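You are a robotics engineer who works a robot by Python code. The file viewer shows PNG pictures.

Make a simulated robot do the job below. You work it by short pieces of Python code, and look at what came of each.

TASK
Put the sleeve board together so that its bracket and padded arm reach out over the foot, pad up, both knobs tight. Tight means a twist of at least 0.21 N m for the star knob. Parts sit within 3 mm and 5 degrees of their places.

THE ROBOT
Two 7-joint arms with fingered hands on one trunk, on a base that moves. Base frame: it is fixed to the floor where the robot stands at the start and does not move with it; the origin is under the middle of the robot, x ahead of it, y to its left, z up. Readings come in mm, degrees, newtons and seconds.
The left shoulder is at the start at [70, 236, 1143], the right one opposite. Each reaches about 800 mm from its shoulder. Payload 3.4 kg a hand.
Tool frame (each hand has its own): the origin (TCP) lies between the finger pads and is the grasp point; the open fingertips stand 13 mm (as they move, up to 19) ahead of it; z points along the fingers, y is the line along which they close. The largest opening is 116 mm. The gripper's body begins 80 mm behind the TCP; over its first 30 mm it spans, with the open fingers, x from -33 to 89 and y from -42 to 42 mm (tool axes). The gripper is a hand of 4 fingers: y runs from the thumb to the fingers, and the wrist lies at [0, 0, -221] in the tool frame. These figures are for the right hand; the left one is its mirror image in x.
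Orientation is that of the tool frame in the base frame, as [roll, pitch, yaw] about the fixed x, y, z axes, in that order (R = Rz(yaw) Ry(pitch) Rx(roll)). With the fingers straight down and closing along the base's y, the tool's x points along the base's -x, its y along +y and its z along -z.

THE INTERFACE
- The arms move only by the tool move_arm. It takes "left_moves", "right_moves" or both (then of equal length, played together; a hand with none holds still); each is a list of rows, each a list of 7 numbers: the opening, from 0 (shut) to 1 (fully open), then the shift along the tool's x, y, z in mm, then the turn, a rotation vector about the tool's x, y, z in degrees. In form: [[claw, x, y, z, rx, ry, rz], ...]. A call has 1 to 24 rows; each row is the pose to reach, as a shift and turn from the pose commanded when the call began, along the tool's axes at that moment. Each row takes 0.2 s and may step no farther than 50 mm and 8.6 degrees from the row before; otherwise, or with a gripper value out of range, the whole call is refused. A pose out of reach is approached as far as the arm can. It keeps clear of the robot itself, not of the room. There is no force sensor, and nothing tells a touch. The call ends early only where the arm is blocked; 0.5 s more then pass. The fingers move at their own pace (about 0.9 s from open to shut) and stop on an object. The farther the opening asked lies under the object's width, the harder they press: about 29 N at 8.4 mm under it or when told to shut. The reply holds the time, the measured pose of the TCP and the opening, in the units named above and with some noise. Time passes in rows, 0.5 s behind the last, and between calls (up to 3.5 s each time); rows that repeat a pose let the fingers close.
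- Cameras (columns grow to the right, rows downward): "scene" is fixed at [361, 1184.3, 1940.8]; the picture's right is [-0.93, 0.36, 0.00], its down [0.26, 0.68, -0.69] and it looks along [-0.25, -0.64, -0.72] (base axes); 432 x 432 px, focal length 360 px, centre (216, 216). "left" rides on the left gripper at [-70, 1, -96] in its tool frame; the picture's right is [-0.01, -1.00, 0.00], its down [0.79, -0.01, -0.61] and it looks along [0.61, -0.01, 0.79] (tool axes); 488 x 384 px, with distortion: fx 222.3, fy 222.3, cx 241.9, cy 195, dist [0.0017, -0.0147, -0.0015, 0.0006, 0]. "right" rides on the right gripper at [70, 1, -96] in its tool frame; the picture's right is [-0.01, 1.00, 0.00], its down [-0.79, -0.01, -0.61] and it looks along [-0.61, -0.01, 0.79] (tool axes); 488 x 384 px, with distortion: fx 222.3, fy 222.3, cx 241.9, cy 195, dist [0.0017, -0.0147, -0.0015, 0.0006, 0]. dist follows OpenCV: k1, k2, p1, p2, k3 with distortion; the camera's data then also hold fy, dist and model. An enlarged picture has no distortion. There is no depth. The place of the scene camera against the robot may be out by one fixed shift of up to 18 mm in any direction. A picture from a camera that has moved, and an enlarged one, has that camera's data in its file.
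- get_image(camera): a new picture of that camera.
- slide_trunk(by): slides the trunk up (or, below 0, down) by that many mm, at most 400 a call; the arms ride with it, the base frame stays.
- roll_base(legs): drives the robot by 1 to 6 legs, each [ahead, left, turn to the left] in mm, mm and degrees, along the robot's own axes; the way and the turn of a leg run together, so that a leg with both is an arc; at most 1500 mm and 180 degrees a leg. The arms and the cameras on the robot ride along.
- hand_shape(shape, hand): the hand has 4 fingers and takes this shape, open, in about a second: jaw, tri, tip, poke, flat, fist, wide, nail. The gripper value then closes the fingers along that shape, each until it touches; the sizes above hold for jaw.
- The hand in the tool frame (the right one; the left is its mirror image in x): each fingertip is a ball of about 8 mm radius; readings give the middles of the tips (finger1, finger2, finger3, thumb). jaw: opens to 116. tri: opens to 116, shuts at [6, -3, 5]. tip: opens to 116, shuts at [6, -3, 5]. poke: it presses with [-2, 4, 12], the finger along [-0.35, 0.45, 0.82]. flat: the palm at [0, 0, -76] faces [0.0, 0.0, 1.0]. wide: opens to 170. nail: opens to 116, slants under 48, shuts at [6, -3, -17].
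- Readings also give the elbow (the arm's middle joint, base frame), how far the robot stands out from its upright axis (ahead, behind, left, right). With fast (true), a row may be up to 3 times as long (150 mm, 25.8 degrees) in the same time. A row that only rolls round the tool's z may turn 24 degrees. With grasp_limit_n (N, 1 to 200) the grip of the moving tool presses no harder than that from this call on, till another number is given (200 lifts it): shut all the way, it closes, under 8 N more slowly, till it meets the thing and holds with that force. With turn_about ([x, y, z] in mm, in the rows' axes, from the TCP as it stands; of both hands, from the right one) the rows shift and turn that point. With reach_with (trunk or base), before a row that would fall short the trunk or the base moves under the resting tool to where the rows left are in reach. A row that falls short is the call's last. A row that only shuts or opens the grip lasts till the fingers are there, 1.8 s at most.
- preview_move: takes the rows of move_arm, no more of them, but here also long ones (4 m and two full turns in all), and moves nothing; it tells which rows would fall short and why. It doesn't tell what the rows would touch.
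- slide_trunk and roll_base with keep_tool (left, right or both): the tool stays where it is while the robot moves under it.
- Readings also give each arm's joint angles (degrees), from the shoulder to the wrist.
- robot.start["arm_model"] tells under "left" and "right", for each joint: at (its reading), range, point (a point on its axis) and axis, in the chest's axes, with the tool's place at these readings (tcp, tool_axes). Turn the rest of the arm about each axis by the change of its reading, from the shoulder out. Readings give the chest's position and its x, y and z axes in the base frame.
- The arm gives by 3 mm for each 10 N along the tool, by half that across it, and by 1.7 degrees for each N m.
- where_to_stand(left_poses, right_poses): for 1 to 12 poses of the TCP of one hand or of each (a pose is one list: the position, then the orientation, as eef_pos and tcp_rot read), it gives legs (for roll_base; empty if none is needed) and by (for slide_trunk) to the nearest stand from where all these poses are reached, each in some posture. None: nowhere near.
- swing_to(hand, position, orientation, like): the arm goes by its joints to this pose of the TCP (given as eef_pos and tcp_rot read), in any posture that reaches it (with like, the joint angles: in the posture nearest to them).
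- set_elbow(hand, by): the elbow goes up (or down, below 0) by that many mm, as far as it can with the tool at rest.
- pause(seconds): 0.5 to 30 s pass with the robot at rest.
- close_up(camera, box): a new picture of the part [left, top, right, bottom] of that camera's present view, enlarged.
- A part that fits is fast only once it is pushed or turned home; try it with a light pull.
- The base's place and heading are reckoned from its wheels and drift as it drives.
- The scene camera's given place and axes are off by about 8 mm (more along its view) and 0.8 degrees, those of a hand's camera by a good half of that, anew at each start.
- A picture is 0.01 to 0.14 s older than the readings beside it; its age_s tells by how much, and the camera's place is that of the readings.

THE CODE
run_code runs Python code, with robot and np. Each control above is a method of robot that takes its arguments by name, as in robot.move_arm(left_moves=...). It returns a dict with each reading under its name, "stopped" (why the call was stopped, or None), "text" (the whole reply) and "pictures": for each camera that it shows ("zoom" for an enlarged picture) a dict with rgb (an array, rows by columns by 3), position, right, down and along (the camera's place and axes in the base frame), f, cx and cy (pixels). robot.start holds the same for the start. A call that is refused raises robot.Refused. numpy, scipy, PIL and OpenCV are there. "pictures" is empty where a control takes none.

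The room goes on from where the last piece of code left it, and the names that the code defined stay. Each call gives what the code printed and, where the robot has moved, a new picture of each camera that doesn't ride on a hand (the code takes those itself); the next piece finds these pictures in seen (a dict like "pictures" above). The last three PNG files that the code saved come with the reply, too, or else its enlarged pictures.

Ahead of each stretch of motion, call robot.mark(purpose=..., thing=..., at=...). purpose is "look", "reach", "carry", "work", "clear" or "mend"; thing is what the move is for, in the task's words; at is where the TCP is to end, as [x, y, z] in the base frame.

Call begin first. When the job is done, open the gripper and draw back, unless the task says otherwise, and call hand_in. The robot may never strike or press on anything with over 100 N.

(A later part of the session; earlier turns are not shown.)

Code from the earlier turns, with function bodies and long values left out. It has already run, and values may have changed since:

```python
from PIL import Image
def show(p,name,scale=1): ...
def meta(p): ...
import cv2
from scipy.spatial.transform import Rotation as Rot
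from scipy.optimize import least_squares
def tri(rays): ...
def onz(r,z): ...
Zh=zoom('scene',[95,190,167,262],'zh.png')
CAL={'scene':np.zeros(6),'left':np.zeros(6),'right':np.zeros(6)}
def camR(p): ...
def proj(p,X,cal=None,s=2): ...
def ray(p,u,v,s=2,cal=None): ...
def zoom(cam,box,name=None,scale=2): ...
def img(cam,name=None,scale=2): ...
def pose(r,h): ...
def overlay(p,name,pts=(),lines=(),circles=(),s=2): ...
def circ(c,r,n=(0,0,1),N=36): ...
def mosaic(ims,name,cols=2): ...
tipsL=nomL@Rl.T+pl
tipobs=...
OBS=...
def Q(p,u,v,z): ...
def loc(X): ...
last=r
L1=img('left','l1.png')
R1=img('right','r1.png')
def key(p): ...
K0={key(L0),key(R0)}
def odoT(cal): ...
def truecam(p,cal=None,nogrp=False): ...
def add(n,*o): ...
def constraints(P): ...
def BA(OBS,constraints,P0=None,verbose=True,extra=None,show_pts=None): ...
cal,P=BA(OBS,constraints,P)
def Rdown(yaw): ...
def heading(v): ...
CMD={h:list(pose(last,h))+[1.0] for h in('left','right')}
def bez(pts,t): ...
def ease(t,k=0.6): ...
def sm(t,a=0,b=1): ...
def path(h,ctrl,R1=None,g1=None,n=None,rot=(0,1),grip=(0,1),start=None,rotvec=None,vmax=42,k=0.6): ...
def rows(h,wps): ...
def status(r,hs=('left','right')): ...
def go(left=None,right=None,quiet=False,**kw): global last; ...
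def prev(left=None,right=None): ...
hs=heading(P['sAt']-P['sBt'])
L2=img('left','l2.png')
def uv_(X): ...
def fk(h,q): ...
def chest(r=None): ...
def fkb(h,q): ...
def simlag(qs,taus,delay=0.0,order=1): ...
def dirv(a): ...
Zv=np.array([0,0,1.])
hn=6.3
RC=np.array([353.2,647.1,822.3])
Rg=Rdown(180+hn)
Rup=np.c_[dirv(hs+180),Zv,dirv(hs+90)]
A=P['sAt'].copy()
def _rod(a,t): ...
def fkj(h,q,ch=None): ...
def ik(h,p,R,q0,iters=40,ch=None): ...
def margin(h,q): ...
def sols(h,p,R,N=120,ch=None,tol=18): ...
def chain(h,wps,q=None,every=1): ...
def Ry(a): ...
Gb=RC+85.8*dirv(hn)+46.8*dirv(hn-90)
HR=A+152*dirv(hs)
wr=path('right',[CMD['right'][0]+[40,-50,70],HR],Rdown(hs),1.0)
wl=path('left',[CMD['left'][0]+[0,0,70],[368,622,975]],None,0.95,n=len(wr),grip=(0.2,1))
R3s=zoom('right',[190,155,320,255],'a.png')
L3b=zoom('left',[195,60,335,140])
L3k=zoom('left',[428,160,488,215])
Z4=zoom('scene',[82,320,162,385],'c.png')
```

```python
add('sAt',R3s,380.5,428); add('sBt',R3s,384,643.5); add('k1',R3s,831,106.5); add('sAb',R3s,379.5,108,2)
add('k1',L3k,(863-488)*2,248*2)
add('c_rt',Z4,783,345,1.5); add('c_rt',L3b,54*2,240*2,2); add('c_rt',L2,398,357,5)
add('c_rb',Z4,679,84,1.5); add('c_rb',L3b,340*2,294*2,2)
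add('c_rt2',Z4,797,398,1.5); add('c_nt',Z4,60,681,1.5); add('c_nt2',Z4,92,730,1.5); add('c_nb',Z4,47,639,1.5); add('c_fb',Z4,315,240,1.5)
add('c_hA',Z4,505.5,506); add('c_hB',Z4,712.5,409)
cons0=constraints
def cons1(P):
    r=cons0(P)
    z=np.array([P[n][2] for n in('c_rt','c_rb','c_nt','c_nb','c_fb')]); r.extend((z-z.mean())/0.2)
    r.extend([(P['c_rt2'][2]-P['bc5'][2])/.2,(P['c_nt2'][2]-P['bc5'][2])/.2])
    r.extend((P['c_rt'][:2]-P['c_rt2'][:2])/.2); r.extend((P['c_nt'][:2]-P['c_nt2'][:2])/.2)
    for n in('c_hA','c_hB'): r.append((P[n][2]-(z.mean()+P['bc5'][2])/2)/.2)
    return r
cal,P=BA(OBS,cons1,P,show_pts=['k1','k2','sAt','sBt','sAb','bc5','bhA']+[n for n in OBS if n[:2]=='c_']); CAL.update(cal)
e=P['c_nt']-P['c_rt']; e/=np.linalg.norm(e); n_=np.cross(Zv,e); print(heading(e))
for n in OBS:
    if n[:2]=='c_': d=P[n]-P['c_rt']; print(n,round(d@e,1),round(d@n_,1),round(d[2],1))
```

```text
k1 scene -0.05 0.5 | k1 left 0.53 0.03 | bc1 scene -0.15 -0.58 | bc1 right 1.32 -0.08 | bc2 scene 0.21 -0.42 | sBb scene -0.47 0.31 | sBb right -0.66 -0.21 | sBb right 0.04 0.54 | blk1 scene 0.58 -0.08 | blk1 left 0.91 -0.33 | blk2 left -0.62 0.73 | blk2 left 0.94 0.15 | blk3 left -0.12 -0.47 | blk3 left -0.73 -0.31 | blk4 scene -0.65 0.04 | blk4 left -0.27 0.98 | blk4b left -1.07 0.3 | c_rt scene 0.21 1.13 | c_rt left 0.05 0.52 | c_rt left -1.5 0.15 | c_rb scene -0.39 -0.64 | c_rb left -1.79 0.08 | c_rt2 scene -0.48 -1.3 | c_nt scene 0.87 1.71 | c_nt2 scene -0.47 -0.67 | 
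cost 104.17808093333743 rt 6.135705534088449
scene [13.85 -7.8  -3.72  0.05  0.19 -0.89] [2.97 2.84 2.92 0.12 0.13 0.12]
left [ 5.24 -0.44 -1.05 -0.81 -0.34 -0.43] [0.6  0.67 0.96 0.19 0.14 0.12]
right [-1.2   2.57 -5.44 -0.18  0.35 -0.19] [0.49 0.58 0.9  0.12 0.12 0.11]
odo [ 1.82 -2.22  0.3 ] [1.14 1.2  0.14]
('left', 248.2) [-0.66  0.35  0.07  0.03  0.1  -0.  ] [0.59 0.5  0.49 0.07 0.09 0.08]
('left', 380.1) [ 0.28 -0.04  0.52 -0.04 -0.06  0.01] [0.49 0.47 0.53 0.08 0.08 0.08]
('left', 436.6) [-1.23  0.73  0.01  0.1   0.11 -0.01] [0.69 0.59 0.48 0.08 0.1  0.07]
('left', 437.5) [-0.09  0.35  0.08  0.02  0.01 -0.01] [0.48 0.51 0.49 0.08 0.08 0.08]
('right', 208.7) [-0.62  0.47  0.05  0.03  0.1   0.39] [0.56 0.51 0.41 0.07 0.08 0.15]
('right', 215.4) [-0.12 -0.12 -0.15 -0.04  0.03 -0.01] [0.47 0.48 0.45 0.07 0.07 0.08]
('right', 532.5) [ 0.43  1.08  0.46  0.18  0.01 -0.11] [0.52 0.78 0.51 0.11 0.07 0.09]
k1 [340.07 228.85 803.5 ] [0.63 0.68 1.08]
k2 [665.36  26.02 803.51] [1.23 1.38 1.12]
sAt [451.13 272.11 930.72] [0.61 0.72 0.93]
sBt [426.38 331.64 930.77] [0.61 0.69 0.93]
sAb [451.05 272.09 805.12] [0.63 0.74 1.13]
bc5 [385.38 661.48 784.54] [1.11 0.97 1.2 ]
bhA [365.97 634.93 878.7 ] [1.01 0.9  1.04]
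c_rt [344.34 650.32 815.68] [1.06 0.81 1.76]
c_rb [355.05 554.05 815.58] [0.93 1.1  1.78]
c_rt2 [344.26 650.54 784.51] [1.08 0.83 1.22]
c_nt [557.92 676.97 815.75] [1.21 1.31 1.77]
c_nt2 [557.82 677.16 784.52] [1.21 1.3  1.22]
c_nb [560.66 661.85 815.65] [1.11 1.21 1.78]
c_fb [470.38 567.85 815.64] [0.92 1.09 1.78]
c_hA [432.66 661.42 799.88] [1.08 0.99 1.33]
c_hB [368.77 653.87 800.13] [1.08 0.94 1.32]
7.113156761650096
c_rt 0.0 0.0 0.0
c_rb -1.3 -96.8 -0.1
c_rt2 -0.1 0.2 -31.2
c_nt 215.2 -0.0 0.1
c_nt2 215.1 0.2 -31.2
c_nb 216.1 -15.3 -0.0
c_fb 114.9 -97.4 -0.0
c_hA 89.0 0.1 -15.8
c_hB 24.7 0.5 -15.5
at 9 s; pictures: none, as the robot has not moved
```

```python
newpics={id(x) for x in (R3s,L3k,Z4,L3b,L2)}
OBS_old={n:[o for o in v if id(o[0]) not in newpics] for n,v in OBS.items()}; OBS_old={n:v for n,v in OBS_old.items() if v}
for k in list(CAL):
    if not isinstance(k,str): CAL.pop(k)
cal,P=BA(OBS_old,cons0,P,verbose=False); CAL.update(cal); print(CAL['scene'],CAL['left'],CAL['right'])
for n,p,u,v in [('sAt',R3s,380.5,428),('sBt',R3s,384,643.5),('k1',R3s,831,106.5),('sAb',R3s,379.5,108),('k1',L3k,(863-488)*2,248*2)]:
    print(n,p['cam'],Q(p,u,v,P[n][2])-P[n])
for n in OBS:
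    if n[:2]=='c_':
        for o in OBS[n]: print(n,o[0]['cam'],Q(*o[:3],{'c_rt2':784,'c_nt2':784,'c_hA':803.1,'c_hB':803.1}.get(n,822.3)))
```

```text
[ 1.5  -9.18 11.13 -0.22  0.57 -0.19] [ 5.46 -1.14  2.04 -0.18 -0.06  0.16] [-0.39  1.05 -2.41 -0.19  0.05  0.12]
sAt right [ 1.24 -0.25  0.  ]
sBt right [ 1.03 -0.21  0.  ]
k1 right [ 1.9  -1.02  0.  ]
sAb right [ 1.17 -0.16  0.  ]
k1 left [ 1.93 -0.51  0.  ]
c_rt scene [350.34 646.05 822.3 ]
c_rt left [352.69 647.01 822.3 ]
c_rt left [353.26 647.17 822.3 ]
c_rb scene [359.5  553.43 822.3 ]
c_rb left [362.42 552.74 822.3 ]
c_rt2 scene [350.39 645.62 784.  ]
c_nt scene [561.82 668.13 822.3 ]
c_nt2 scene [562.23 667.94 784.  ]
c_nb scene [563.7 655.2 822.3]
c_fb scene [473.44 564.25 822.3 ]
c_hA scene [437.89 655.29 803.1 ]
c_hB scene [374.7  648.62 803.1 ]
at 9 s; pictures: none, as the robot has not moved
```

```python
import inspect
K1={key(L1),key(R1)}
CAL['odo2']=np.zeros(3)
def truecam(p,cal=None):
    cal=CAL if cal is None else cal
    c=cal[p['cam']]
    if '_R' not in p: p['_R']=camR(p); p['_k']=key(p)
    R=p['_R']; o=np.array(p['position'],float)+R@c[:3]; R=R@Rot.from_rotvec(np.radians(c[3:])).as_matrix()
    if p.get('_nom'): return o,R
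    g=cal.get(p['_k'])
    if g is not None: o=o+g[:3]; R=Rot.from_rotvec(np.radians(g[3:])).as_matrix()@R
    k='odo' if p['_k'] in K0 else 'odo2' if p['_k'] in K1 else None
    if k:
        Am=_rod(Zv,np.radians(cal[k][2])); o=Am@o+np.r_[cal[k][:2],0]; R=Am@R
    return o,R
def nray(p,u,v,s=2):
    x=(u/s-p['cx'])/p['f']; y=(v/s-p['cy'])/p.get('fy',p['f'])
    if 'dist' in p:
        K=np.array([[p['f'],0,p['cx']],[0,p['fy'],p['cy']],[0,0,1]]); x,y=cv2.undistortPoints(np.array([[[u/s,v/s]]],float),K,np.array(p['dist']))[0,0]
    d=np.array([x,y,1]); d/=np.linalg.norm(d); a=np.cross([0,1,0],d); a/=np.linalg.norm(a); return d,a,np.cross(d,a)
def BA(OBS,constraints,P0=None,verbose=True,extra=None,show_pts=None):
    names=list(OBS)
    groups=sorted({key(o[0]) for n in names for o in OBS[n] if o[0]['cam']!='scene'})
    def init(n):
        if P0 and n in P0: return P0[n]
        if len(OBS[n])>1: return tri([ray(*a[:3]) for a in OBS[n]])[0]
        return onz(ray(*OBS[n][0][:3]),820)
    ng=len(groups); b0=25+6*ng
    x0=np.r_[CAL['scene'],CAL['left'],CAL['right'],7.6,CAL['odo'],CAL['odo2'],np.concatenate([CAL.get(g,np.zeros(6)) for g in groups]),np.concatenate([init(n) for n in names])]
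    def unpack(x):
        cal={'scene':x[:6],'left':x[6:12],'right':x[12:18],'odo':x[19:22],'odo2':x[22:25]}
        for i,g in enumerate(groups): cal[g]=x[25+6*i:31+6*i]
        return cal,x[18],{n:x[b0+3*i:b0+3+3*i] for i,n in enumerate(names)}
    pre=[(n,o[0],nray(o[0],o[1],o[2],2),o[3] if len(o)>3 else 1,key(o[0])) for n in names for o in OBS[n]]
    pret=[(p,T,nray(p,u,v,1)[0],key(p)) for p,T,uvs in tipobs for u,v in uvs]
    def res(x,detail=False):
        cal,rt,P=unpack(x); r=[]; cache={}
        def tc(p,k):
            k=(k,p.get('_nom'))
            if k not in cache: cache[k]=truecam(p,cal)
            return cache[k]
        r.extend(cal['scene']/[12,12,14,.6,.6,.6]); r.extend(cal['odo']/[6,6,.6]); r.extend(cal['odo2']/[3,3,.3])
        for c in('left','right'): r.extend(cal[c]/[2.5,2.5,4,.35,.35,.35])
        for g in groups: r.extend(cal[g]/[.7,.7,.7,.1,.1,.1])
        for n,p,(d,a,b),w,k in pre:
            o,R=tc(p,k); e=(P[n]-o)@R; dist=e@d
            sg=w*(0.25 if p['cam']=='scene' else 0.1+0.0005*dist)
            r.extend([e@a/sg,e@b/sg])
            if detail and np.hypot(e@a,e@b)>0.6: print(n,p['cam'],round(e@a,2),round(e@b,2),end=' | ')
        for p,T,d,k in pret:
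            o,R=tc(p,k); r.append((np.linalg.norm(np.cross(T-o,R@d))-rt)/1.0)
        Am,t=odoT(cal); o,R=tc(Zh,key(Zh))
        for T,uv in((tipsL[0],(502,724)),(tipsL[1],(646,683))):
            d,a,b=nray(Zh,*uv,2); e=(Am@T+t-o)@R; r.extend([e@a/2,e@b/2])
        r.extend(constraints(P))
        if extra: r.extend(extra(cal,P))
        return np.array(r)
    s=least_squares(res,x0,max_nfev=30)
    cal,rt,P=unpack(s.x)
    if verbose:
        res(s.x,True); print(); print('cost',s.cost,'rt',rt)
        C=np.sqrt(np.diag(np.linalg.inv(s.jac.T@s.jac))); sc,_,sP=unpack(C)
        for c in cal: print(c if isinstance(c,str) else (c[0],float(c[1])),cal[c],sc[c])
        for n in (show_pts or names): print(n,P[n],sP[n])
    return cal,P
cal,P=BA(OBS,cons1,P,show_pts=['k1','k2','sAt','sBt','sAb','bc5','bhA']+[n for n in OBS if n[:2]=='c_']); CAL.update(cal)
e=P['c_nt']-P['c_rt']; e/=np.linalg.norm(e); n_=np.cross(Zv,e); print(heading(e))
for n in OBS:
    if n[:2]=='c_': d=P[n]-P['c_rt']; print(n,round(d@e,1),round(d@n_,1),round(d[2],1))
```

```text
bc1 scene -0.53 -0.49 | bc1 right 1.14 0.14 | bc2 left -0.62 0.29 | blk3 left -0.02 -0.78 | blk4 left 0.51 0.62 | 
cost 22.47902481003494 rt 7.515673320752253
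scene [ 0.22 -9.28  8.81 -0.26  0.58 -0.13] [2.74 2.71 2.72 0.11 0.12 0.11]
left [ 5.46 -0.97  2.13 -0.11 -0.08  0.16] [0.5  0.67 1.03 0.17 0.13 0.12]
right [-0.39  0.9  -2.49 -0.25 -0.    0.2 ] [0.46 0.65 1.03 0.11 0.11 0.11]
odo [ 0.29  1.61 -0.19] [1.32 1.42 0.14]
odo2 [1.68 0.33 0.02] [1.36 1.21 0.15]
('left', 248.2) [ 0.09  0.05 -0.14  0.02 -0.01 -0.  ] [0.64 0.63 0.67 0.09 0.09 0.09]
('left', 380.1) [ 0.23  0.02  0.31 -0.    0.01 -0.02] [0.62 0.63 0.57 0.09 0.09 0.09]
('left', 436.6) [-0.25  0.03 -0.31  0.01  0.01 -0.  ] [0.61 0.59 0.63 0.09 0.09 0.09]
('left', 437.5) [-0.07 -0.18  0.04 -0.01  0.    0.01] [0.64 0.61 0.67 0.1  0.1  0.1 ]
('right', 208.7) [-0.   -0.03  0.16 -0.   -0.01  0.02] [0.63 0.63 0.51 0.09 0.08 0.09]
('right', 215.4) [-0.17 -0.08  0.09 -0.02  0.01  0.03] [0.62 0.64 0.58 0.09 0.08 0.09]
('right', 532.5) [ 0.23  0.15 -0.08  0.01  0.02 -0.06] [0.64 0.66 0.58 0.09 0.09 0.09]
k1 [342.32 227.47 802.84] [0.81 0.84 1.21]
k2 [662.14  21.11 802.84] [1.25 1.34 1.25]
sAt [452.67 268.74 929.52] [0.73 0.82 1.08]
sBt [428.85 327.98 929.57] [0.73 0.79 1.08]
sAb [452.66 268.74 805.  ] [0.75 0.83 1.25]
bc5 [393.7  655.03 784.07] [1.06 0.88 1.32]
bhA [373.41 629.05 877.69] [0.99 0.86 1.16]
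c_rt [352.53 646.74 821.63] [1.02 0.77 1.54]
c_rb [361.83 553.3  821.56] [0.92 0.81 1.56]
c_rt2 [352.55 646.69 784.09] [1.04 0.79 1.33]
c_nt [564.61 668.46 821.6 ] [1.07 0.99 1.55]
c_nt2 [564.65 668.48 784.06] [1.08 1.   1.33]
c_nb [566.36 655.42 821.6 ] [1.06 1.02 1.56]
c_fb [475.81 564.4  821.6 ] [0.92 0.9  1.56]
c_hA [440.25 655.88 802.83] [1.03 0.87 1.38]
c_hB [376.95 649.28 802.83] [1.05 0.84 1.38]
5.8479696358664075
c_rt 0.0 0.0 0.0
c_rb -0.3 -93.9 -0.1
c_rt2 0.0 -0.0 -37.5
c_nt 213.2 0.0 -0.0
c_nt2 213.2 0.0 -37.6
c_nb 213.6 -13.1 -0.0
c_fb 114.2 -94.5 -0.0
c_hA 88.2 0.2 -18.8
c_hB 24.6 0.0 -18.8
at 9 s; pictures: none, as the robot has not moved
```

```python
hn=5.9; Rg=Rdown(180+hn); Rg2=Rg@Ry(-20)
Gb=P['c_rt']+85.8*dirv(hn)+47*dirv(hn-90); Gb[2]=809.3
Pe=Gb-160*Rg2[:,2]; print(Gb,Pe)
qe,e=ik('left',Pe,Rg2,[58,62,-55,110,58,-90,113]); print(qe,e)
q0=np.array(last['left_joint angles'])
for t in np.linspace(0,1,9):
    p,R,pts,_=fkj('left',q0+(qe-q0)*t); print(np.round(uv_(p)),np.round(R[:,2],2),np.round(uv_(pts[3])),np.round(uv_(pts[5])))
def eul(R): return [float(x) for x in Rot.from_matrix(R).as_euler('xyz',degrees=True)]
def fl(x): return [float(a) for a in x]
robot.mark(purpose='mend',thing='bracket',at=fl(Pe))
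try:
    r=robot.swing_to(hand='left',position=fl(Pe),orientation=eul(Rg2),like=fl(qe)); last=r
    CMD['left']=[Pe.copy(),Rg2.copy(),CMD['left'][2]]; status(r)
    L4=img('left','a.png')
except robot.Refused as ex: print('refused',ex)
```

```text
[442.71 608.8  809.3 ] [388.28 603.18 959.65]
[ 56.11  69.73 -46.79 113.89  74.96 -86.48 116.49] 8.892575402346099e-05
[537. 481. 979.] [-0.  0. -1.] [ 261.  574. 1292.] [ 537.  481. 1201.]
[ 581.  460. 1025.] [ 0.42 -0.25 -0.87] [ 218.  603. 1287.] [ 508.  540. 1218.]
[ 628.  474. 1097.] [ 0.79 -0.27 -0.55] [ 181.  626. 1267.] [ 479.  584. 1218.]
[ 657.  531. 1158.] [ 0.97 -0.07 -0.21] [ 155.  644. 1236.] [ 456.  611. 1205.]
[ 665.  602. 1172.] [ 0.97  0.23 -0.06] [ 142.  656. 1200.] [ 445.  618. 1186.]
[ 660.  644. 1129.] [ 0.87  0.46 -0.17] [ 146.  661. 1162.] [ 445.  605. 1167.]
[ 646.  626. 1056.] [ 0.75  0.48 -0.45] [ 163.  659. 1129.] [ 455.  575. 1155.]
[614. 551. 990.] [ 0.6   0.29 -0.75] [ 193.  651. 1106.] [ 468.  530. 1156.]
[552. 459. 960.] [ 0.34  0.04 -0.94] [ 230.  637. 1095.] [ 477.  474. 1168.]
t 13.0 stopped None chest [8.3, 161.0, 1142.3]
left [389.2 602.8 959.2] [-179.6, 20.1, -174.0] err [ 0.92 -0.38 -0.45] [-0.36 -0.14 -0.04] open 110.7 
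   q [53.7, 69.0, -43.9, 114.2, 74.3, -87.5, 116.5] elbow [26.7, 678.1, 1091.9] 
   tips [[-18.7, 63.8, 5.2], [19.5, 62.1, 4.1], [18.9, -62.9, 4.7], [-19.4, -63.1, 5.0]]
right [ 508.   127.2 1079. ] [179.9, -0.1, -68.0] err [ 0.46 -0.35 -1.  ] [-0.13  0.06  0.06] open 115.9 
   q [105.6, 43.8, -82.0, 96.0, 103.7, -107.3, -129.3] elbow [393.9, -139.4, 1203.4] 
   tips [[18.4, 66.4, 4.7], [-19.2, 65.7, 5.1], [-18.9, -66.1, 5.4], [19.2, -66.3, 5.3]]
at 13 s; pictures: scene, a.png
```

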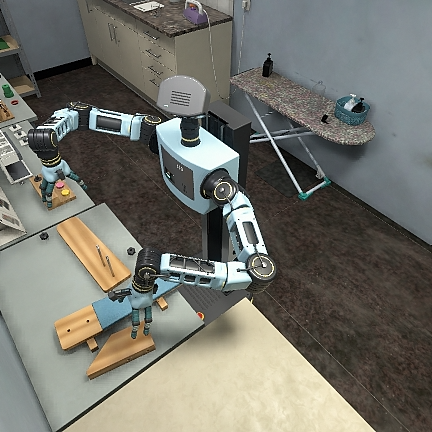

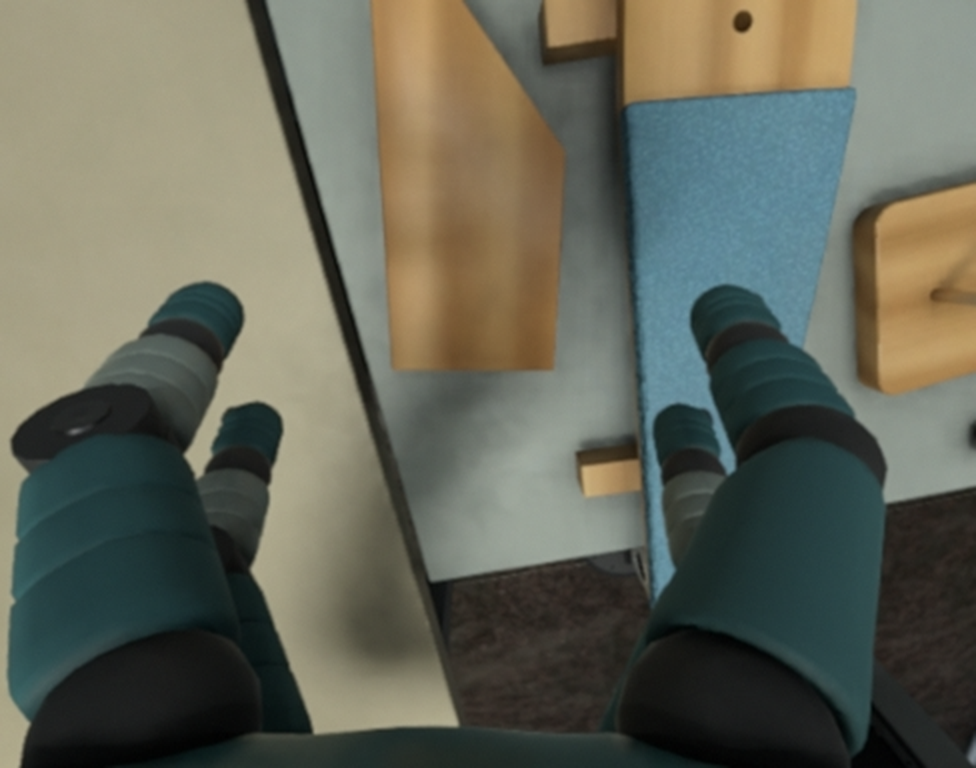

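```python
for n,u,v in [('c_rt',392,371),('c_rb',554,370),('c_fb',566,151)]: print(n,Q(L4,u,v,P[n][2])-P[n])
print('arm hole A',Q(L4,742.5,20.5,824), 'pad corners',Q(L4,626,104,832),Q(L4,856,89,832))
Ph=Gb-42*Rg2[:,2]
w=path('left',[Ph],Rg2,0.95,n=7,k=0.9)
prev(left=w)
robot.mark(purpose='mend',thing='bracket',at=fl(Gb))
r=go(left=w)
L5=img('left','a.png')
```

```text
c_rt [-2.83  0.2   0.  ]
c_rb [-1.44  0.24  0.  ]
c_fb [-2.11  1.    0.  ]
arm hole A [537.52 492.35 824.  ] pad corners [494.36 542.12 832.  ] [514.28 434.25 832.  ]
every row is in reach
left fingertips at the last pose, as now bent (base frame): [[441.0, 672.0, 851.0], [406.0, 668.0, 838.0], [419.0, 543.0, 838.0], [454.0, 547.0, 851.0]]
t 15.0 stopped None chest [8.4, 161.0, 1142.6]
left [430.4 608.1 847.9] [180.0, 19.9, -174.2] err [ 1.98  0.77 -0.87] [-0.01  0.1  -0.1 ] open 110.7 
   q [47.4, 60.1, -52.2, 101.7, 62.7, -74.7, 113.2] elbow [51.4, 662.6, 1048.5] 
   tips [[-18.7, 63.8, 5.2], [19.5, 62.1, 4.1], [18.9, -62.9, 4.7], [-19.4, -63.1, 5.0]]
at 15 s; pictures: scene, a.png
```

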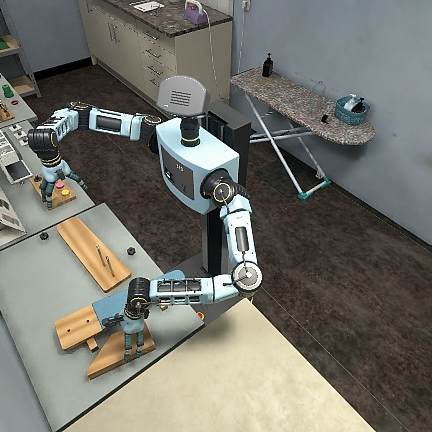

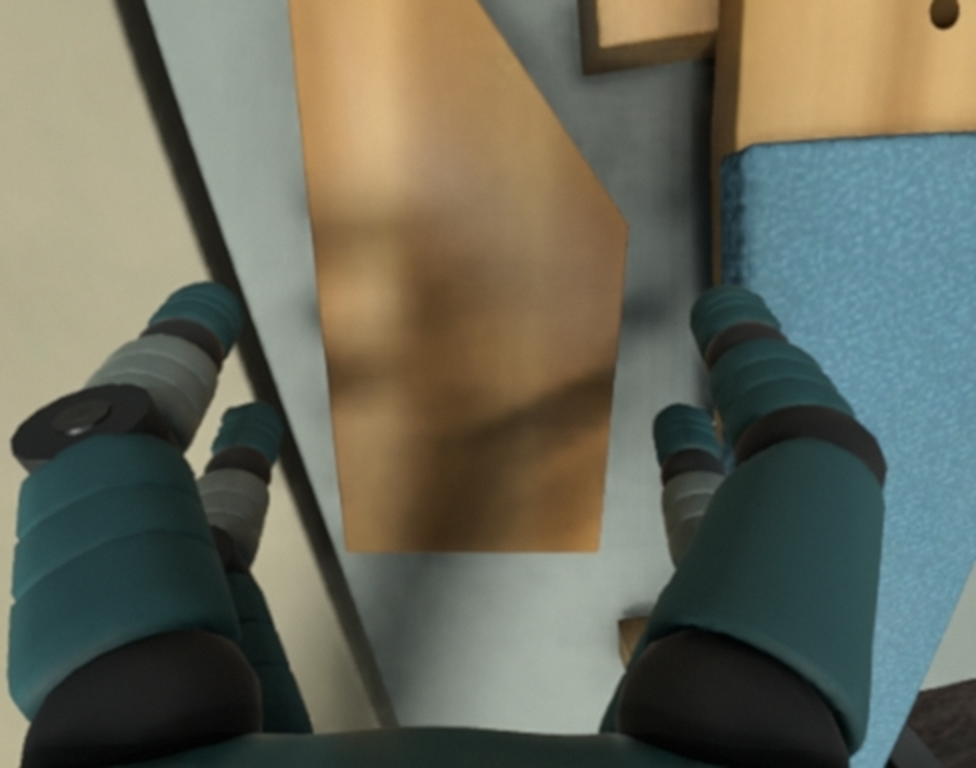

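```python
ds=[]
for n,u,v in [('c_rt',346,552),('c_rb',599,552),('c_fb',628,223)]: ds.append(Q(L5,u,v,P[n][2])-P[n]); print(n,ds[-1])
d=np.mean(ds,0)
print('pad edge',Q(L5,722,160,826),Q(L5,722,280,826),Q(L5,713,200,807))
def resync(h):
    p,R=pose(last,h); CMD[h][0]=p; CMD[h][1]=R
resync('left')
w=path('left',[Gb+d],Rg2,0.95,n=5,k=0.9)
r=go(left=w)
L6=img('left','a.png'); Z6=zoom('scene',[95,305,175,385],'b.png')
```

```text
c_rt [-1.5   0.57  0.  ]
c_rb [-0.85  0.38  0.  ]
c_fb [-0.79  2.15  0.  ]
pad edge [493.44 545.45 826.  ] [462.12 536.94 826.  ] [486.05 536.44 807.  ]
t 16.4 stopped None chest [8.5, 160.9, 1142.6]
left [440.5 607.6 810.9] [180.0, 19.9, -174.2] err [-1.16 -2.24  1.6 ] [-0.01  0.1  -0.1 ] open 110.7 
   q [45.1, 56.4, -54.0, 96.5, 59.3, -70.6, 112.1] elbow [62.0, 651.5, 1035.9] 
   tips [[-18.7, 63.8, 5.2], [19.5, 62.1, 4.1], [18.9, -62.9, 4.7], [-19.4, -63.1, 5.0]]
at 16 s; pictures: scene, a.png, b.png
```

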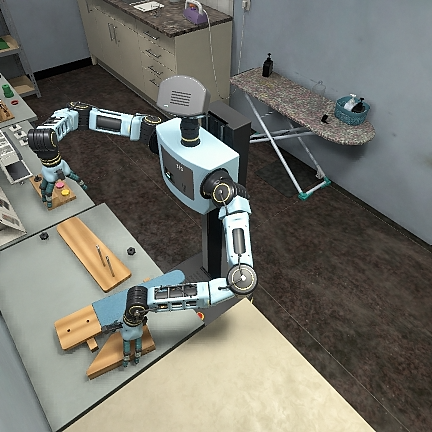

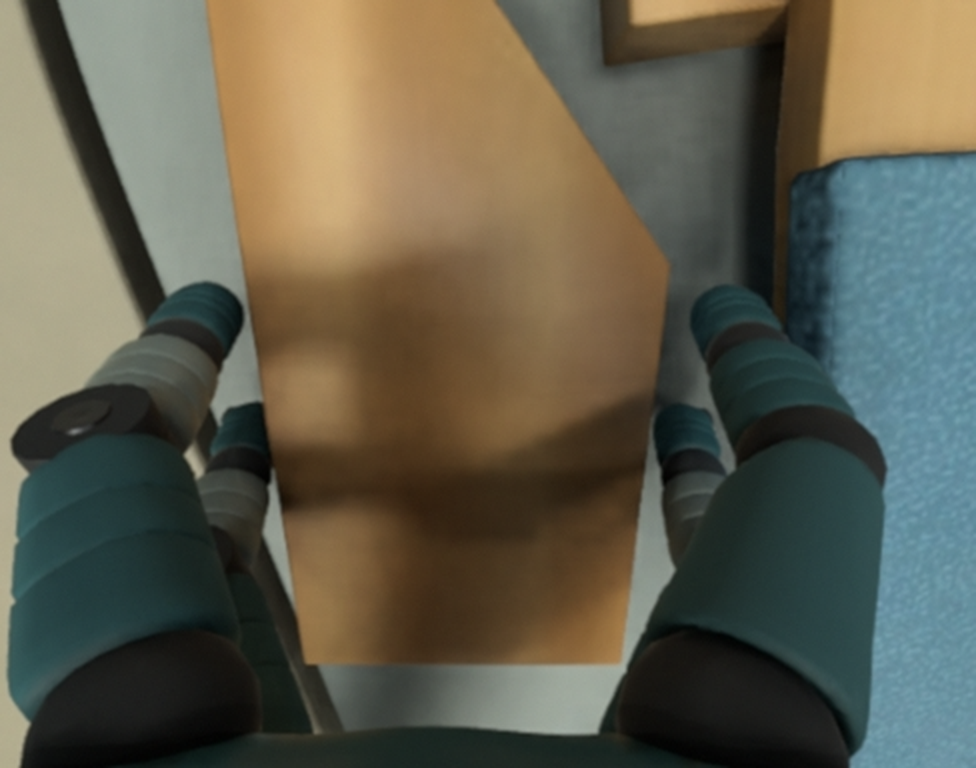

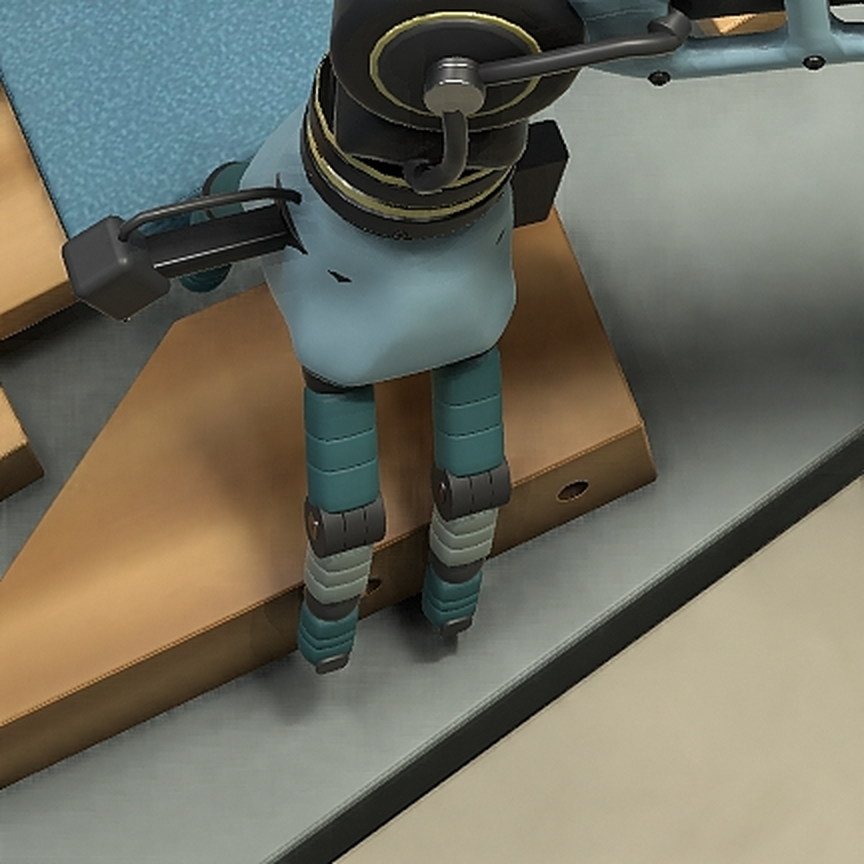

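```python
for n,u,v in [('c_rt',305,665),('c_rb',621,664),('c_fb',670,264)]: print(n,Q(L6,u,v,P[n][2])-P[n])
p,R=pose(last,'left'); tips=np.array(last['left_fingertips'])@R.T+p
print([np.round([(t-P['c_rt'])@dirv(hn),(t-P['c_rt'])@dirv(hn-90),t[2]],1) for t in tips])
```

```text
c_rt [0.92 0.72 0.  ]
c_rb [2.02 1.5  0.  ]
c_fb [0.78 2.78 0.  ]
[array([102.9, -15.8, 812.4]), array([ 66.6, -14.2, 800.4]), array([ 67.2, 110.8, 800. ]), array([103.3, 111.1, 812.8])]
at 16 s; pictures: none, as the robot has not moved
```

```python
Pg=CMD['left'][0]+2.5*dirv(hn)+1.8*dirv(hn+90)+[0,0,-1.2]
r=go(left=[(Pg,Rg2,0.91),(Pg,Rg2,0.87),(Pg,Rg2,0.0),(Pg,Rg2,0.0)])
L7=img('left','a.png')
```

```text
t 17.8 stopped None chest [8.7, 161.1, 1142.6]
left [442.  609.7 806.9] [179.9, 20.1, -174.2] err [-1.97 -2.18 -1.2 ] [ 0.1  -0.09 -0.07] open 95.6 
   q [45.3, 55.9, -54.0, 95.5, 59.1, -70.3, 111.6] elbow [63.3, 651.4, 1034.2] 
   tips [[-18.5, 51.8, 6.3], [18.7, 52.5, 6.4], [19.6, -53.1, 5.9], [-19.1, -51.8, 5.7]]
at 18 s; pictures: scene, a.png
```

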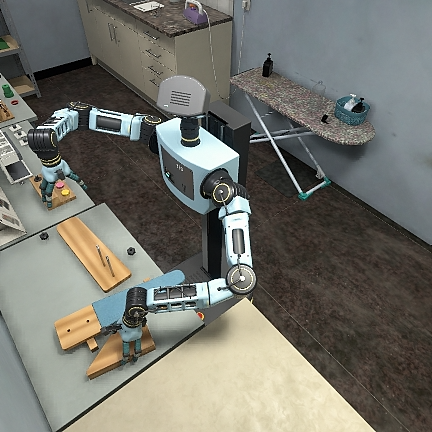

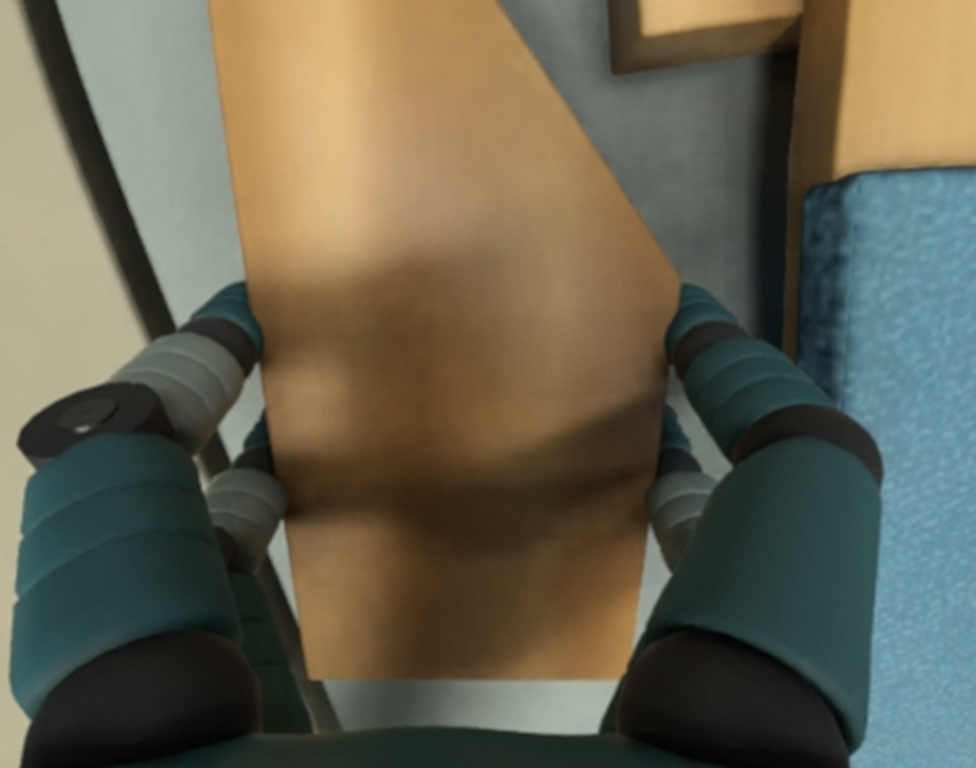

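```python
CMD['left'][0]=CMD['left'][0]+np.array([-1.2,-1.5,0.2])   # running mean of the reading offsets
Pl=CMD['left'][0]+[-3,0,75]
robot.mark(purpose='carry',thing='bracket',at=fl(P['sAt']+[0,0,75]))
r=go(left=path('left',[Pl],n=6,k=0.9))
L8=img('left','a.png')
```

```text
t 19.5 stopped None chest [9.4, 161.9, 1143.3]
left [438.9 610.5 882.1] [-180.0, 20.1, -174.2] err [-0.87  0.12 -1.2 ] [ 0.01 -0.1  -0.1 ] open 95.6 
   q [50.5, 58.7, -49.5, 101.3, 64.3, -80.1, 112.3] elbow [62.1, 661.1, 1053.2] 
   tips [[-18.5, 51.8, 6.3], [18.7, 52.5, 6.4], [19.6, -53.1, 5.9], [-19.1, -51.8, 5.7]]
at 19 s; pictures: scene, a.png
```

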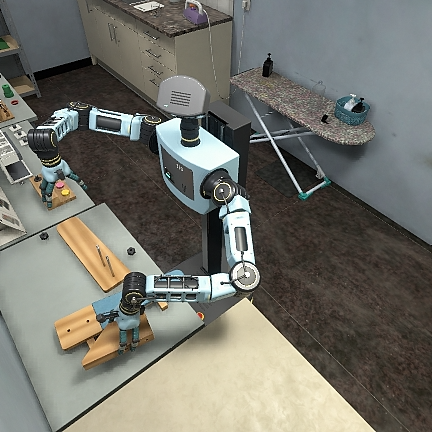

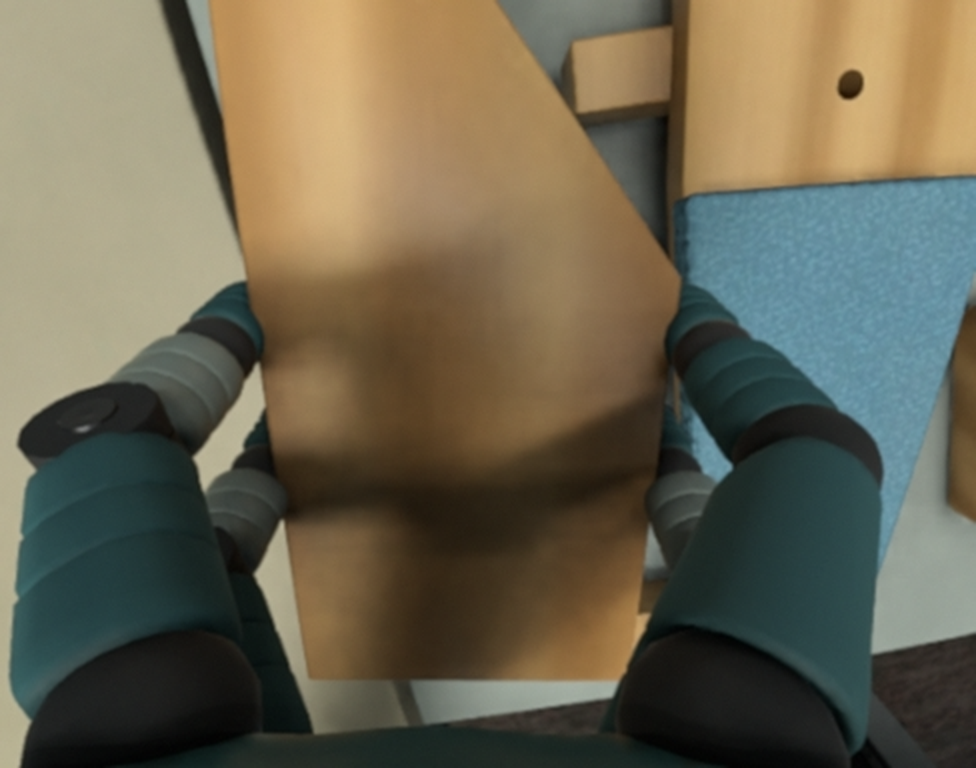

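```python
from scipy.ndimage import map_coordinates, gaussian_filter
BL0,BL1,BF,BH,BT,BN=-88.3,124.9,26.0,93.9,18.9,80.8
def bv(name):
    x,z={'rb':(BL0,0),'rt':(BL0,BH),'nt':(BL1,BH),'nb':(BL1,BN),'fb':(BF,0)}[name[:2]]
    return np.array([x,BT if name[2]=='+' else -BT,z])
def seg(a,b,t0=0.05,t1=0.95,n=14):
    a=bv(a) if isinstance(a,str) else np.array(a,float); b=bv(b) if isinstance(b,str) else np.array(b,float)
    return [(a+(b-a)*t,(b-a)/np.linalg.norm(b-a)) for t in np.linspace(t0,t1,n)]
def ring(c,r,n=16,a0=0,a1=360):
    return [(np.array(c,float)+r*dirv(a),dirv(a+90)) for a in np.linspace(a0,a1,n,endpoint=(a1-a0)<360)]
def find_edges(p,samples,t,R,rng_px):
    if '_f' not in p: p['_f']=gaussian_filter(p['rgb'].astype(float),(0.8,0.8,0))
    I=p['_f']; out=[]
    for X,T in samples:
        a=proj(p,R@X+t,s=1); b=proj(p,R@(X+0.5*T)+t,s=1); d=(b-a)/np.linalg.norm(b-a); n=np.array([-d[1],d[0]])
        if not(3<a[0]<I.shape[1]-3 and 3<a[1]<I.shape[0]-3): continue
        s=np.arange(-rng_px,rng_px+.01,0.25); prof=0
        for k in(-1.5,0,1.5):
            c=a[None]+s[:,None]*n+k*d-0.5
            prof=prof+np.stack([map_coordinates(I[...,j],[c[:,1],c[:,0]],order=1,mode='nearest') for j in range(3)],1)/3
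        g=np.linalg.norm(prof[4:]-prof[:-4],axis=1); g=gaussian_filter(g,1.5); i=int(np.argmax(g))
        if i in(0,len(g)-1) or g[i]<4: continue
        off=0.5*(g[i-1]-g[i+1])/(g[i-1]-2*g[i]+g[i+1]-1e-9)
        out.append((X,a+n*(s[i+2]+0.25*off),n))
    return out
def fitpose(views,t,R,sig_t=(5,5,5),sig_r=(3,3,3),ranges=(8,4,2.5),pts=(),verbose=True):
    t0,R0=np.array(t,float),R.copy(); x=np.zeros(6)
    def TR(x): return t0+x[:3],Rot.from_rotvec(np.radians(x[3:])).as_matrix()@R0
    for rp in ranges:
        E=[(p,find_edges(p,S,*TR(x),rp)) for p,S in views]
        E=[(p,np.array([e[0] for e in es]),np.array([e[1] for e in es]),np.array([e[2] for e in es])) for p,es in E if len(es)>1]
        def res(x,split=False):
            t,R=TR(x); r=[((proj(p,X@R.T+t,s=1)-m)*n).sum(1)/0.6 for p,X,m,n in E]
            r+=[(proj(p,R@X+t)-[u,v])/(2*sg) for p,X,u,v,sg in pts]
            if split: return r
            return np.concatenate(r+[x[:3]/sig_t,x[3:]/sig_r])
        s=least_squares(res,x,loss='cauchy',f_scale=1.5); x=s.x
    if verbose:
        print('shift',x,'sd',np.sqrt(np.diag(np.linalg.inv(s.jac.T@s.jac))))
        print('  med resid px',[(len(a),round(float(np.median(np.abs(a))*0.6),2)) for a in res(x,True)])
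    return TR(x)
BE=[(a+s,b+s) for s in'+-' for a,b in(('rb','rt'),('rt','nt'),('nt','nb'),('nb','fb'),('fb','rb'))]+[(a+'+',a+'-') for a in('rb','rt','nt','nb','fb')]
def ovb(p,name,t,R,extra=()):
    overlay(p,name,lines=[(R@bv(a)+t,R@bv(b)+t) for a,b in BE],circles=[circ(R@np.array([x,0,z])+t,5,R[:,2]) for x in(0,-63.8) for z in(0,BH)],pts=extra)
Rb0=np.c_[dirv(hn),-Zv,dirv(hn+90)]; tb0=P['c_rt']-Rb0@bv('rt-')
Sside=seg('rt-','nt-',0.04,0.25,6)+seg('rt-','nt-',0.56,0.8,10)+seg('rb-','rt-',0.1,0.95)+seg('fb-','nb-',0.05,0.5)+seg('rb-','fb-',0.15,0.45,6)
tb,Rb=fitpose([(L7,Sside)],tb0+[1,1.5,0],Rb0,sig_t=(5,5,1.5),sig_r=(.3,.3,3))
p,R=pose(last,'left'); pL7=(np.array([442.,609.7,806.9]),Rot.from_euler('xyz',[179.9,20.1,-174.2],degrees=True).as_matrix())
tH=pL7[1].T@(tb-pL7[0]); RH=pL7[1].T@Rb; print('in hand',tH,RH)
tb,Rb=fitpose([(L8,Sside)],p+R@tH,R@RH); ovb(L8,'a.png',tb,Rb)
A=P['sAt'].copy(); B=P['sBt'].copy(); hs=heading(A-B); print(hs,A,B)
Rs=_rod(Zv,np.radians(hs))
def hand_for(t,R): Rt=R@RH.T; return t-Rt@tH,Rt
Pa,Ra_=hand_for(A+[0,0,34],Rs); print(Pa,eul(Ra_))
w=path('left',[CMD['left'][0]+[0,-10,130],[450,430,1045],Pa+[0,30,25],Pa],Ra_,rot=(0.03,0.85),vmax=30)
print(len(w)); chain('left',w,every=3); prev(left=w[:24])
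for p_,R_,g in w: 
    Rb_=R_@RH; tb_=p_+R_@tH; Vs=np.array([Rb_@bv(a+s)+tb_ for a in('rb','rt','nt','nb','fb') for s in '+-']); print(np.round(uv_(p_)),round(Vs[:,2].min()),round(Vs[:,2].max()),end=' | ')
```

```text
shift [-1.36 -1.   -0.06  0.02  0.09  0.01] sd [0.27 0.12 0.22 0.2  0.2  0.09]
  med resid px [(46, 0.09)]
in hand [ -1.26 -47.34   4.88] [[-0.94  0.35  0.  ]
 [ 0.   -0.    1.  ]
 [ 0.35  0.94  0.  ]]
shift [-1.72 -0.53 -0.32 -0.17  0.32  0.18] sd [0.36 0.15 0.29 0.25 0.29 0.12]
  med resid px [(43, 0.14)]
-68.10299580821302 [452.67 268.74 929.52] [428.85 327.98 929.57]
[ 447.72  269.78 1010.86] [89.96461012869287, -0.09187061957029306, 91.70454093741361]
21
left [603. 449. 893.] [ 51.  59. -49. 102.  64. -81. 112.] 0.0 elbow [ 262.  609. 1058.] wrist [ 526.  462. 1100.]
left [599. 435. 935.] [ 53.  62. -50. 113.  56. -81. 111.] 0.0 elbow [ 254.  618. 1069.] wrist [ 488.  431. 1127.]
left [587. 392. 981.] [ 55.  62. -53. 127.  41. -83. 110.] 0.0 elbow [ 257.  617. 1073.] wrist [ 433.  377. 1139.]
left [ 570.  327. 1012.] [ 57.  56. -62. 138.  18. -86. 105.] 0.0 elbow [ 276.  601. 1060.] wrist [ 376.  319. 1119.]
left [ 549.  256. 1027.] [ 58.  48. -76. 141.  -6. -87.  97.] 0.0 elbow [ 300.  572. 1041.] wrist [ 335.  272. 1081.]
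left [ 530.  191. 1029.] [ 59.  40. -87. 138. -25. -84.  89.] 0.0 elbow [ 320.  541. 1027.] wrist [ 314.  237. 1043.]
left [ 514.  141. 1020.] [ 59.  31. -93. 133. -32. -85.  86.] 0.0 elbow [ 336.  505. 1013.] wrist [ 301.  202. 1020.]
left [ 508.  123. 1011.] [ 57.  27. -94. 130. -34. -87.  85.] 0.0 elbow [ 340.  484. 1003.] wrist [ 295.  183. 1011.]
every row is in reach
left fingertips at the last pose, as now bent (base frame): [[454.0, 252.0, 1063.0], [453.0, 290.0, 1064.0], [453.0, 290.0, 958.0], [454.0, 252.0, 959.0]]
[603. 449. 893.] 868 909 | [602. 446. 905.] 875 928 | [601. 442. 919.] 883 951 | [599. 435. 935.] 892 975 | [596. 424. 951.] 901 1001 | [592. 409. 967.] 910 1025 | [587. 392. 981.] 919 1046 | [582. 372. 993.] 926 1065 | [ 576.  350. 1004.] 933 1079 | [ 570.  327. 1012.] 940 1090 | [ 563.  304. 1019.] 947 1097 | [ 556.  280. 1024.] 953 1100 | [ 549.  256. 1027.] 959 1100 | [ 542.  233. 1029.] 965 1097 | [ 536.  211. 1030.] 970 1091 | [ 530.  191. 1029.] 974 1085 | [ 524.  172. 1027.] 976 1078 | [ 519.  155. 1024.] 977 1071 | [ 514.  141. 1020.] 973 1067 | [ 511.  130. 1016.] 969 1062 | [ 508.  123. 1011.] 964 1057 |
at 19 s; pictures: scene, a.png
```

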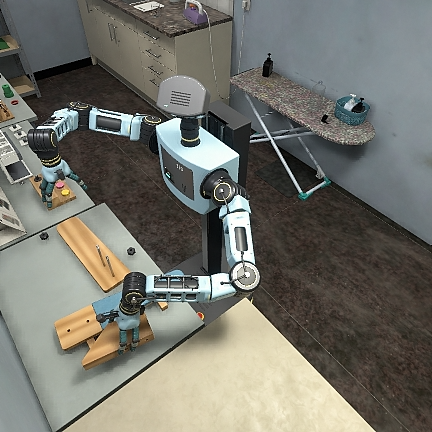

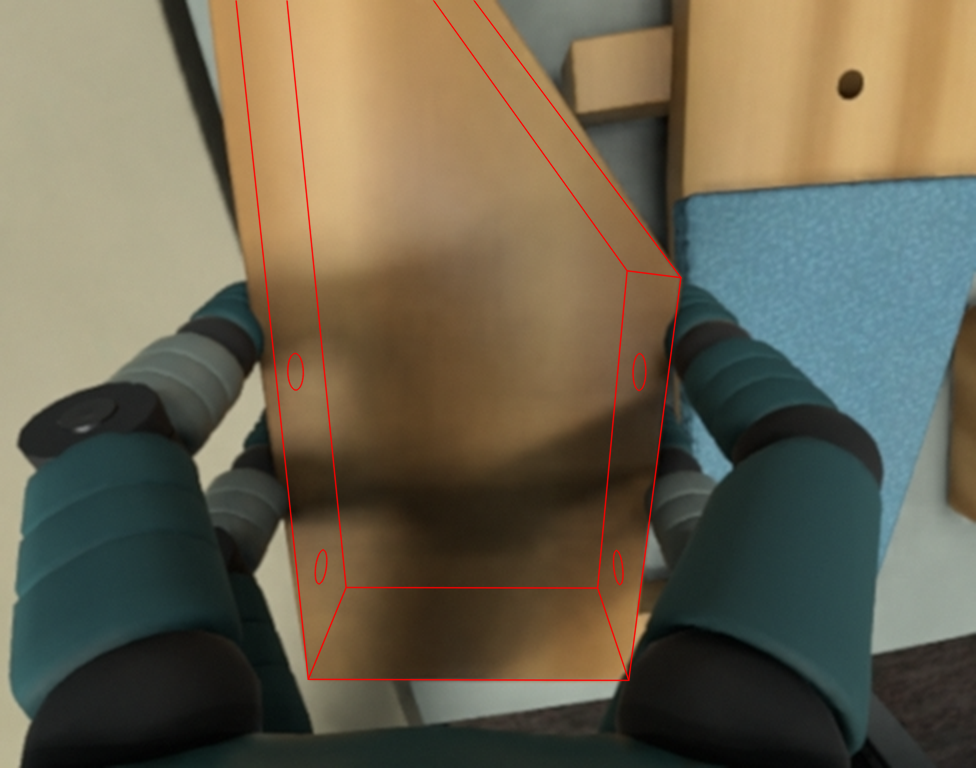

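```python
def overlay(p,name,pts=(),lines=(),circles=(),s=2):
    im=np.array(Image.fromarray(p['rgb']).resize((int(p['rgb'].shape[1]*s),int(p['rgb'].shape[0]*s)),Image.LANCZOS))
    o,Rc=truecam(p)
    def ok(X): Y=(X-o)@Rc; return Y[2]>5 and np.hypot(Y[0],Y[1])/Y[2]<1.5
    def P_(X): return tuple(int(round((c-0.5)*16)) for c in np.clip(proj(p,X,s=s),-2e4,2e4))
    def L(a,b):
        if ok(a) and ok(b): cv2.line(im,P_(a),P_(b),(255,0,0),1,cv2.LINE_AA,4)
    for X in pts:
        if ok(X): cv2.circle(im,P_(X),32,(0,255,0),-1,cv2.LINE_AA,4)
    for a,b in lines:
        T=np.linspace(0,1,13)
        for t0,t1 in zip(T[:-1],T[1:]): L(a+(b-a)*t0,a+(b-a)*t1)
    for c in circles:
        for i in range(len(c)): L(c[i-1],c[i])
    if name: Image.fromarray(im).save(name)
    return im
robot.mark(purpose='carry',thing='bracket',at=fl(Pa))
r=go(left=w); status(r,['right'])
L9=img('left','a.png'); R9=img('right','b.png'); Z9=zoom('scene',[70,205,150,285],'c.png')
```

```text
t 24.6 stopped None chest [10.1, 161.7, 1144.0]
left [ 448.4  269.  1013.4] [90.1, 0.0, 92.0] err [ 0.68 -0.78  2.54] [-0.1   0.13  0.3 ] open 95.4 
   q [58.9, 26.0, -95.2, 130.3, -33.4, -88.8, 85.9] elbow [182.5, 565.0, 1006.1] 
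   tips [[-18.5, 51.8, 6.3], [18.5, 52.0, 6.3], [19.6, -53.1, 5.9], [-19.3, -52.4, 5.1]]
t 24.6 stopped None chest [10.1, 161.7, 1144.0]
right [ 508.8  125.7 1078.9] [179.9, 0.0, -68.0] err [ 1.26 -1.85 -1.1 ] [-0.04  0.09  0.06] open 115.9 
   q [105.5, 43.8, -82.1, 96.1, 103.7, -107.2, -129.2] elbow [393.9, -139.4, 1203.4] 
   tips [[18.4, 66.4, 4.7], [-19.2, 65.7, 5.1], [-18.9, -66.1, 5.4], [19.2, -66.3, 5.3]]
at 25 s; pictures: scene, a.png, b.png, c.png
```

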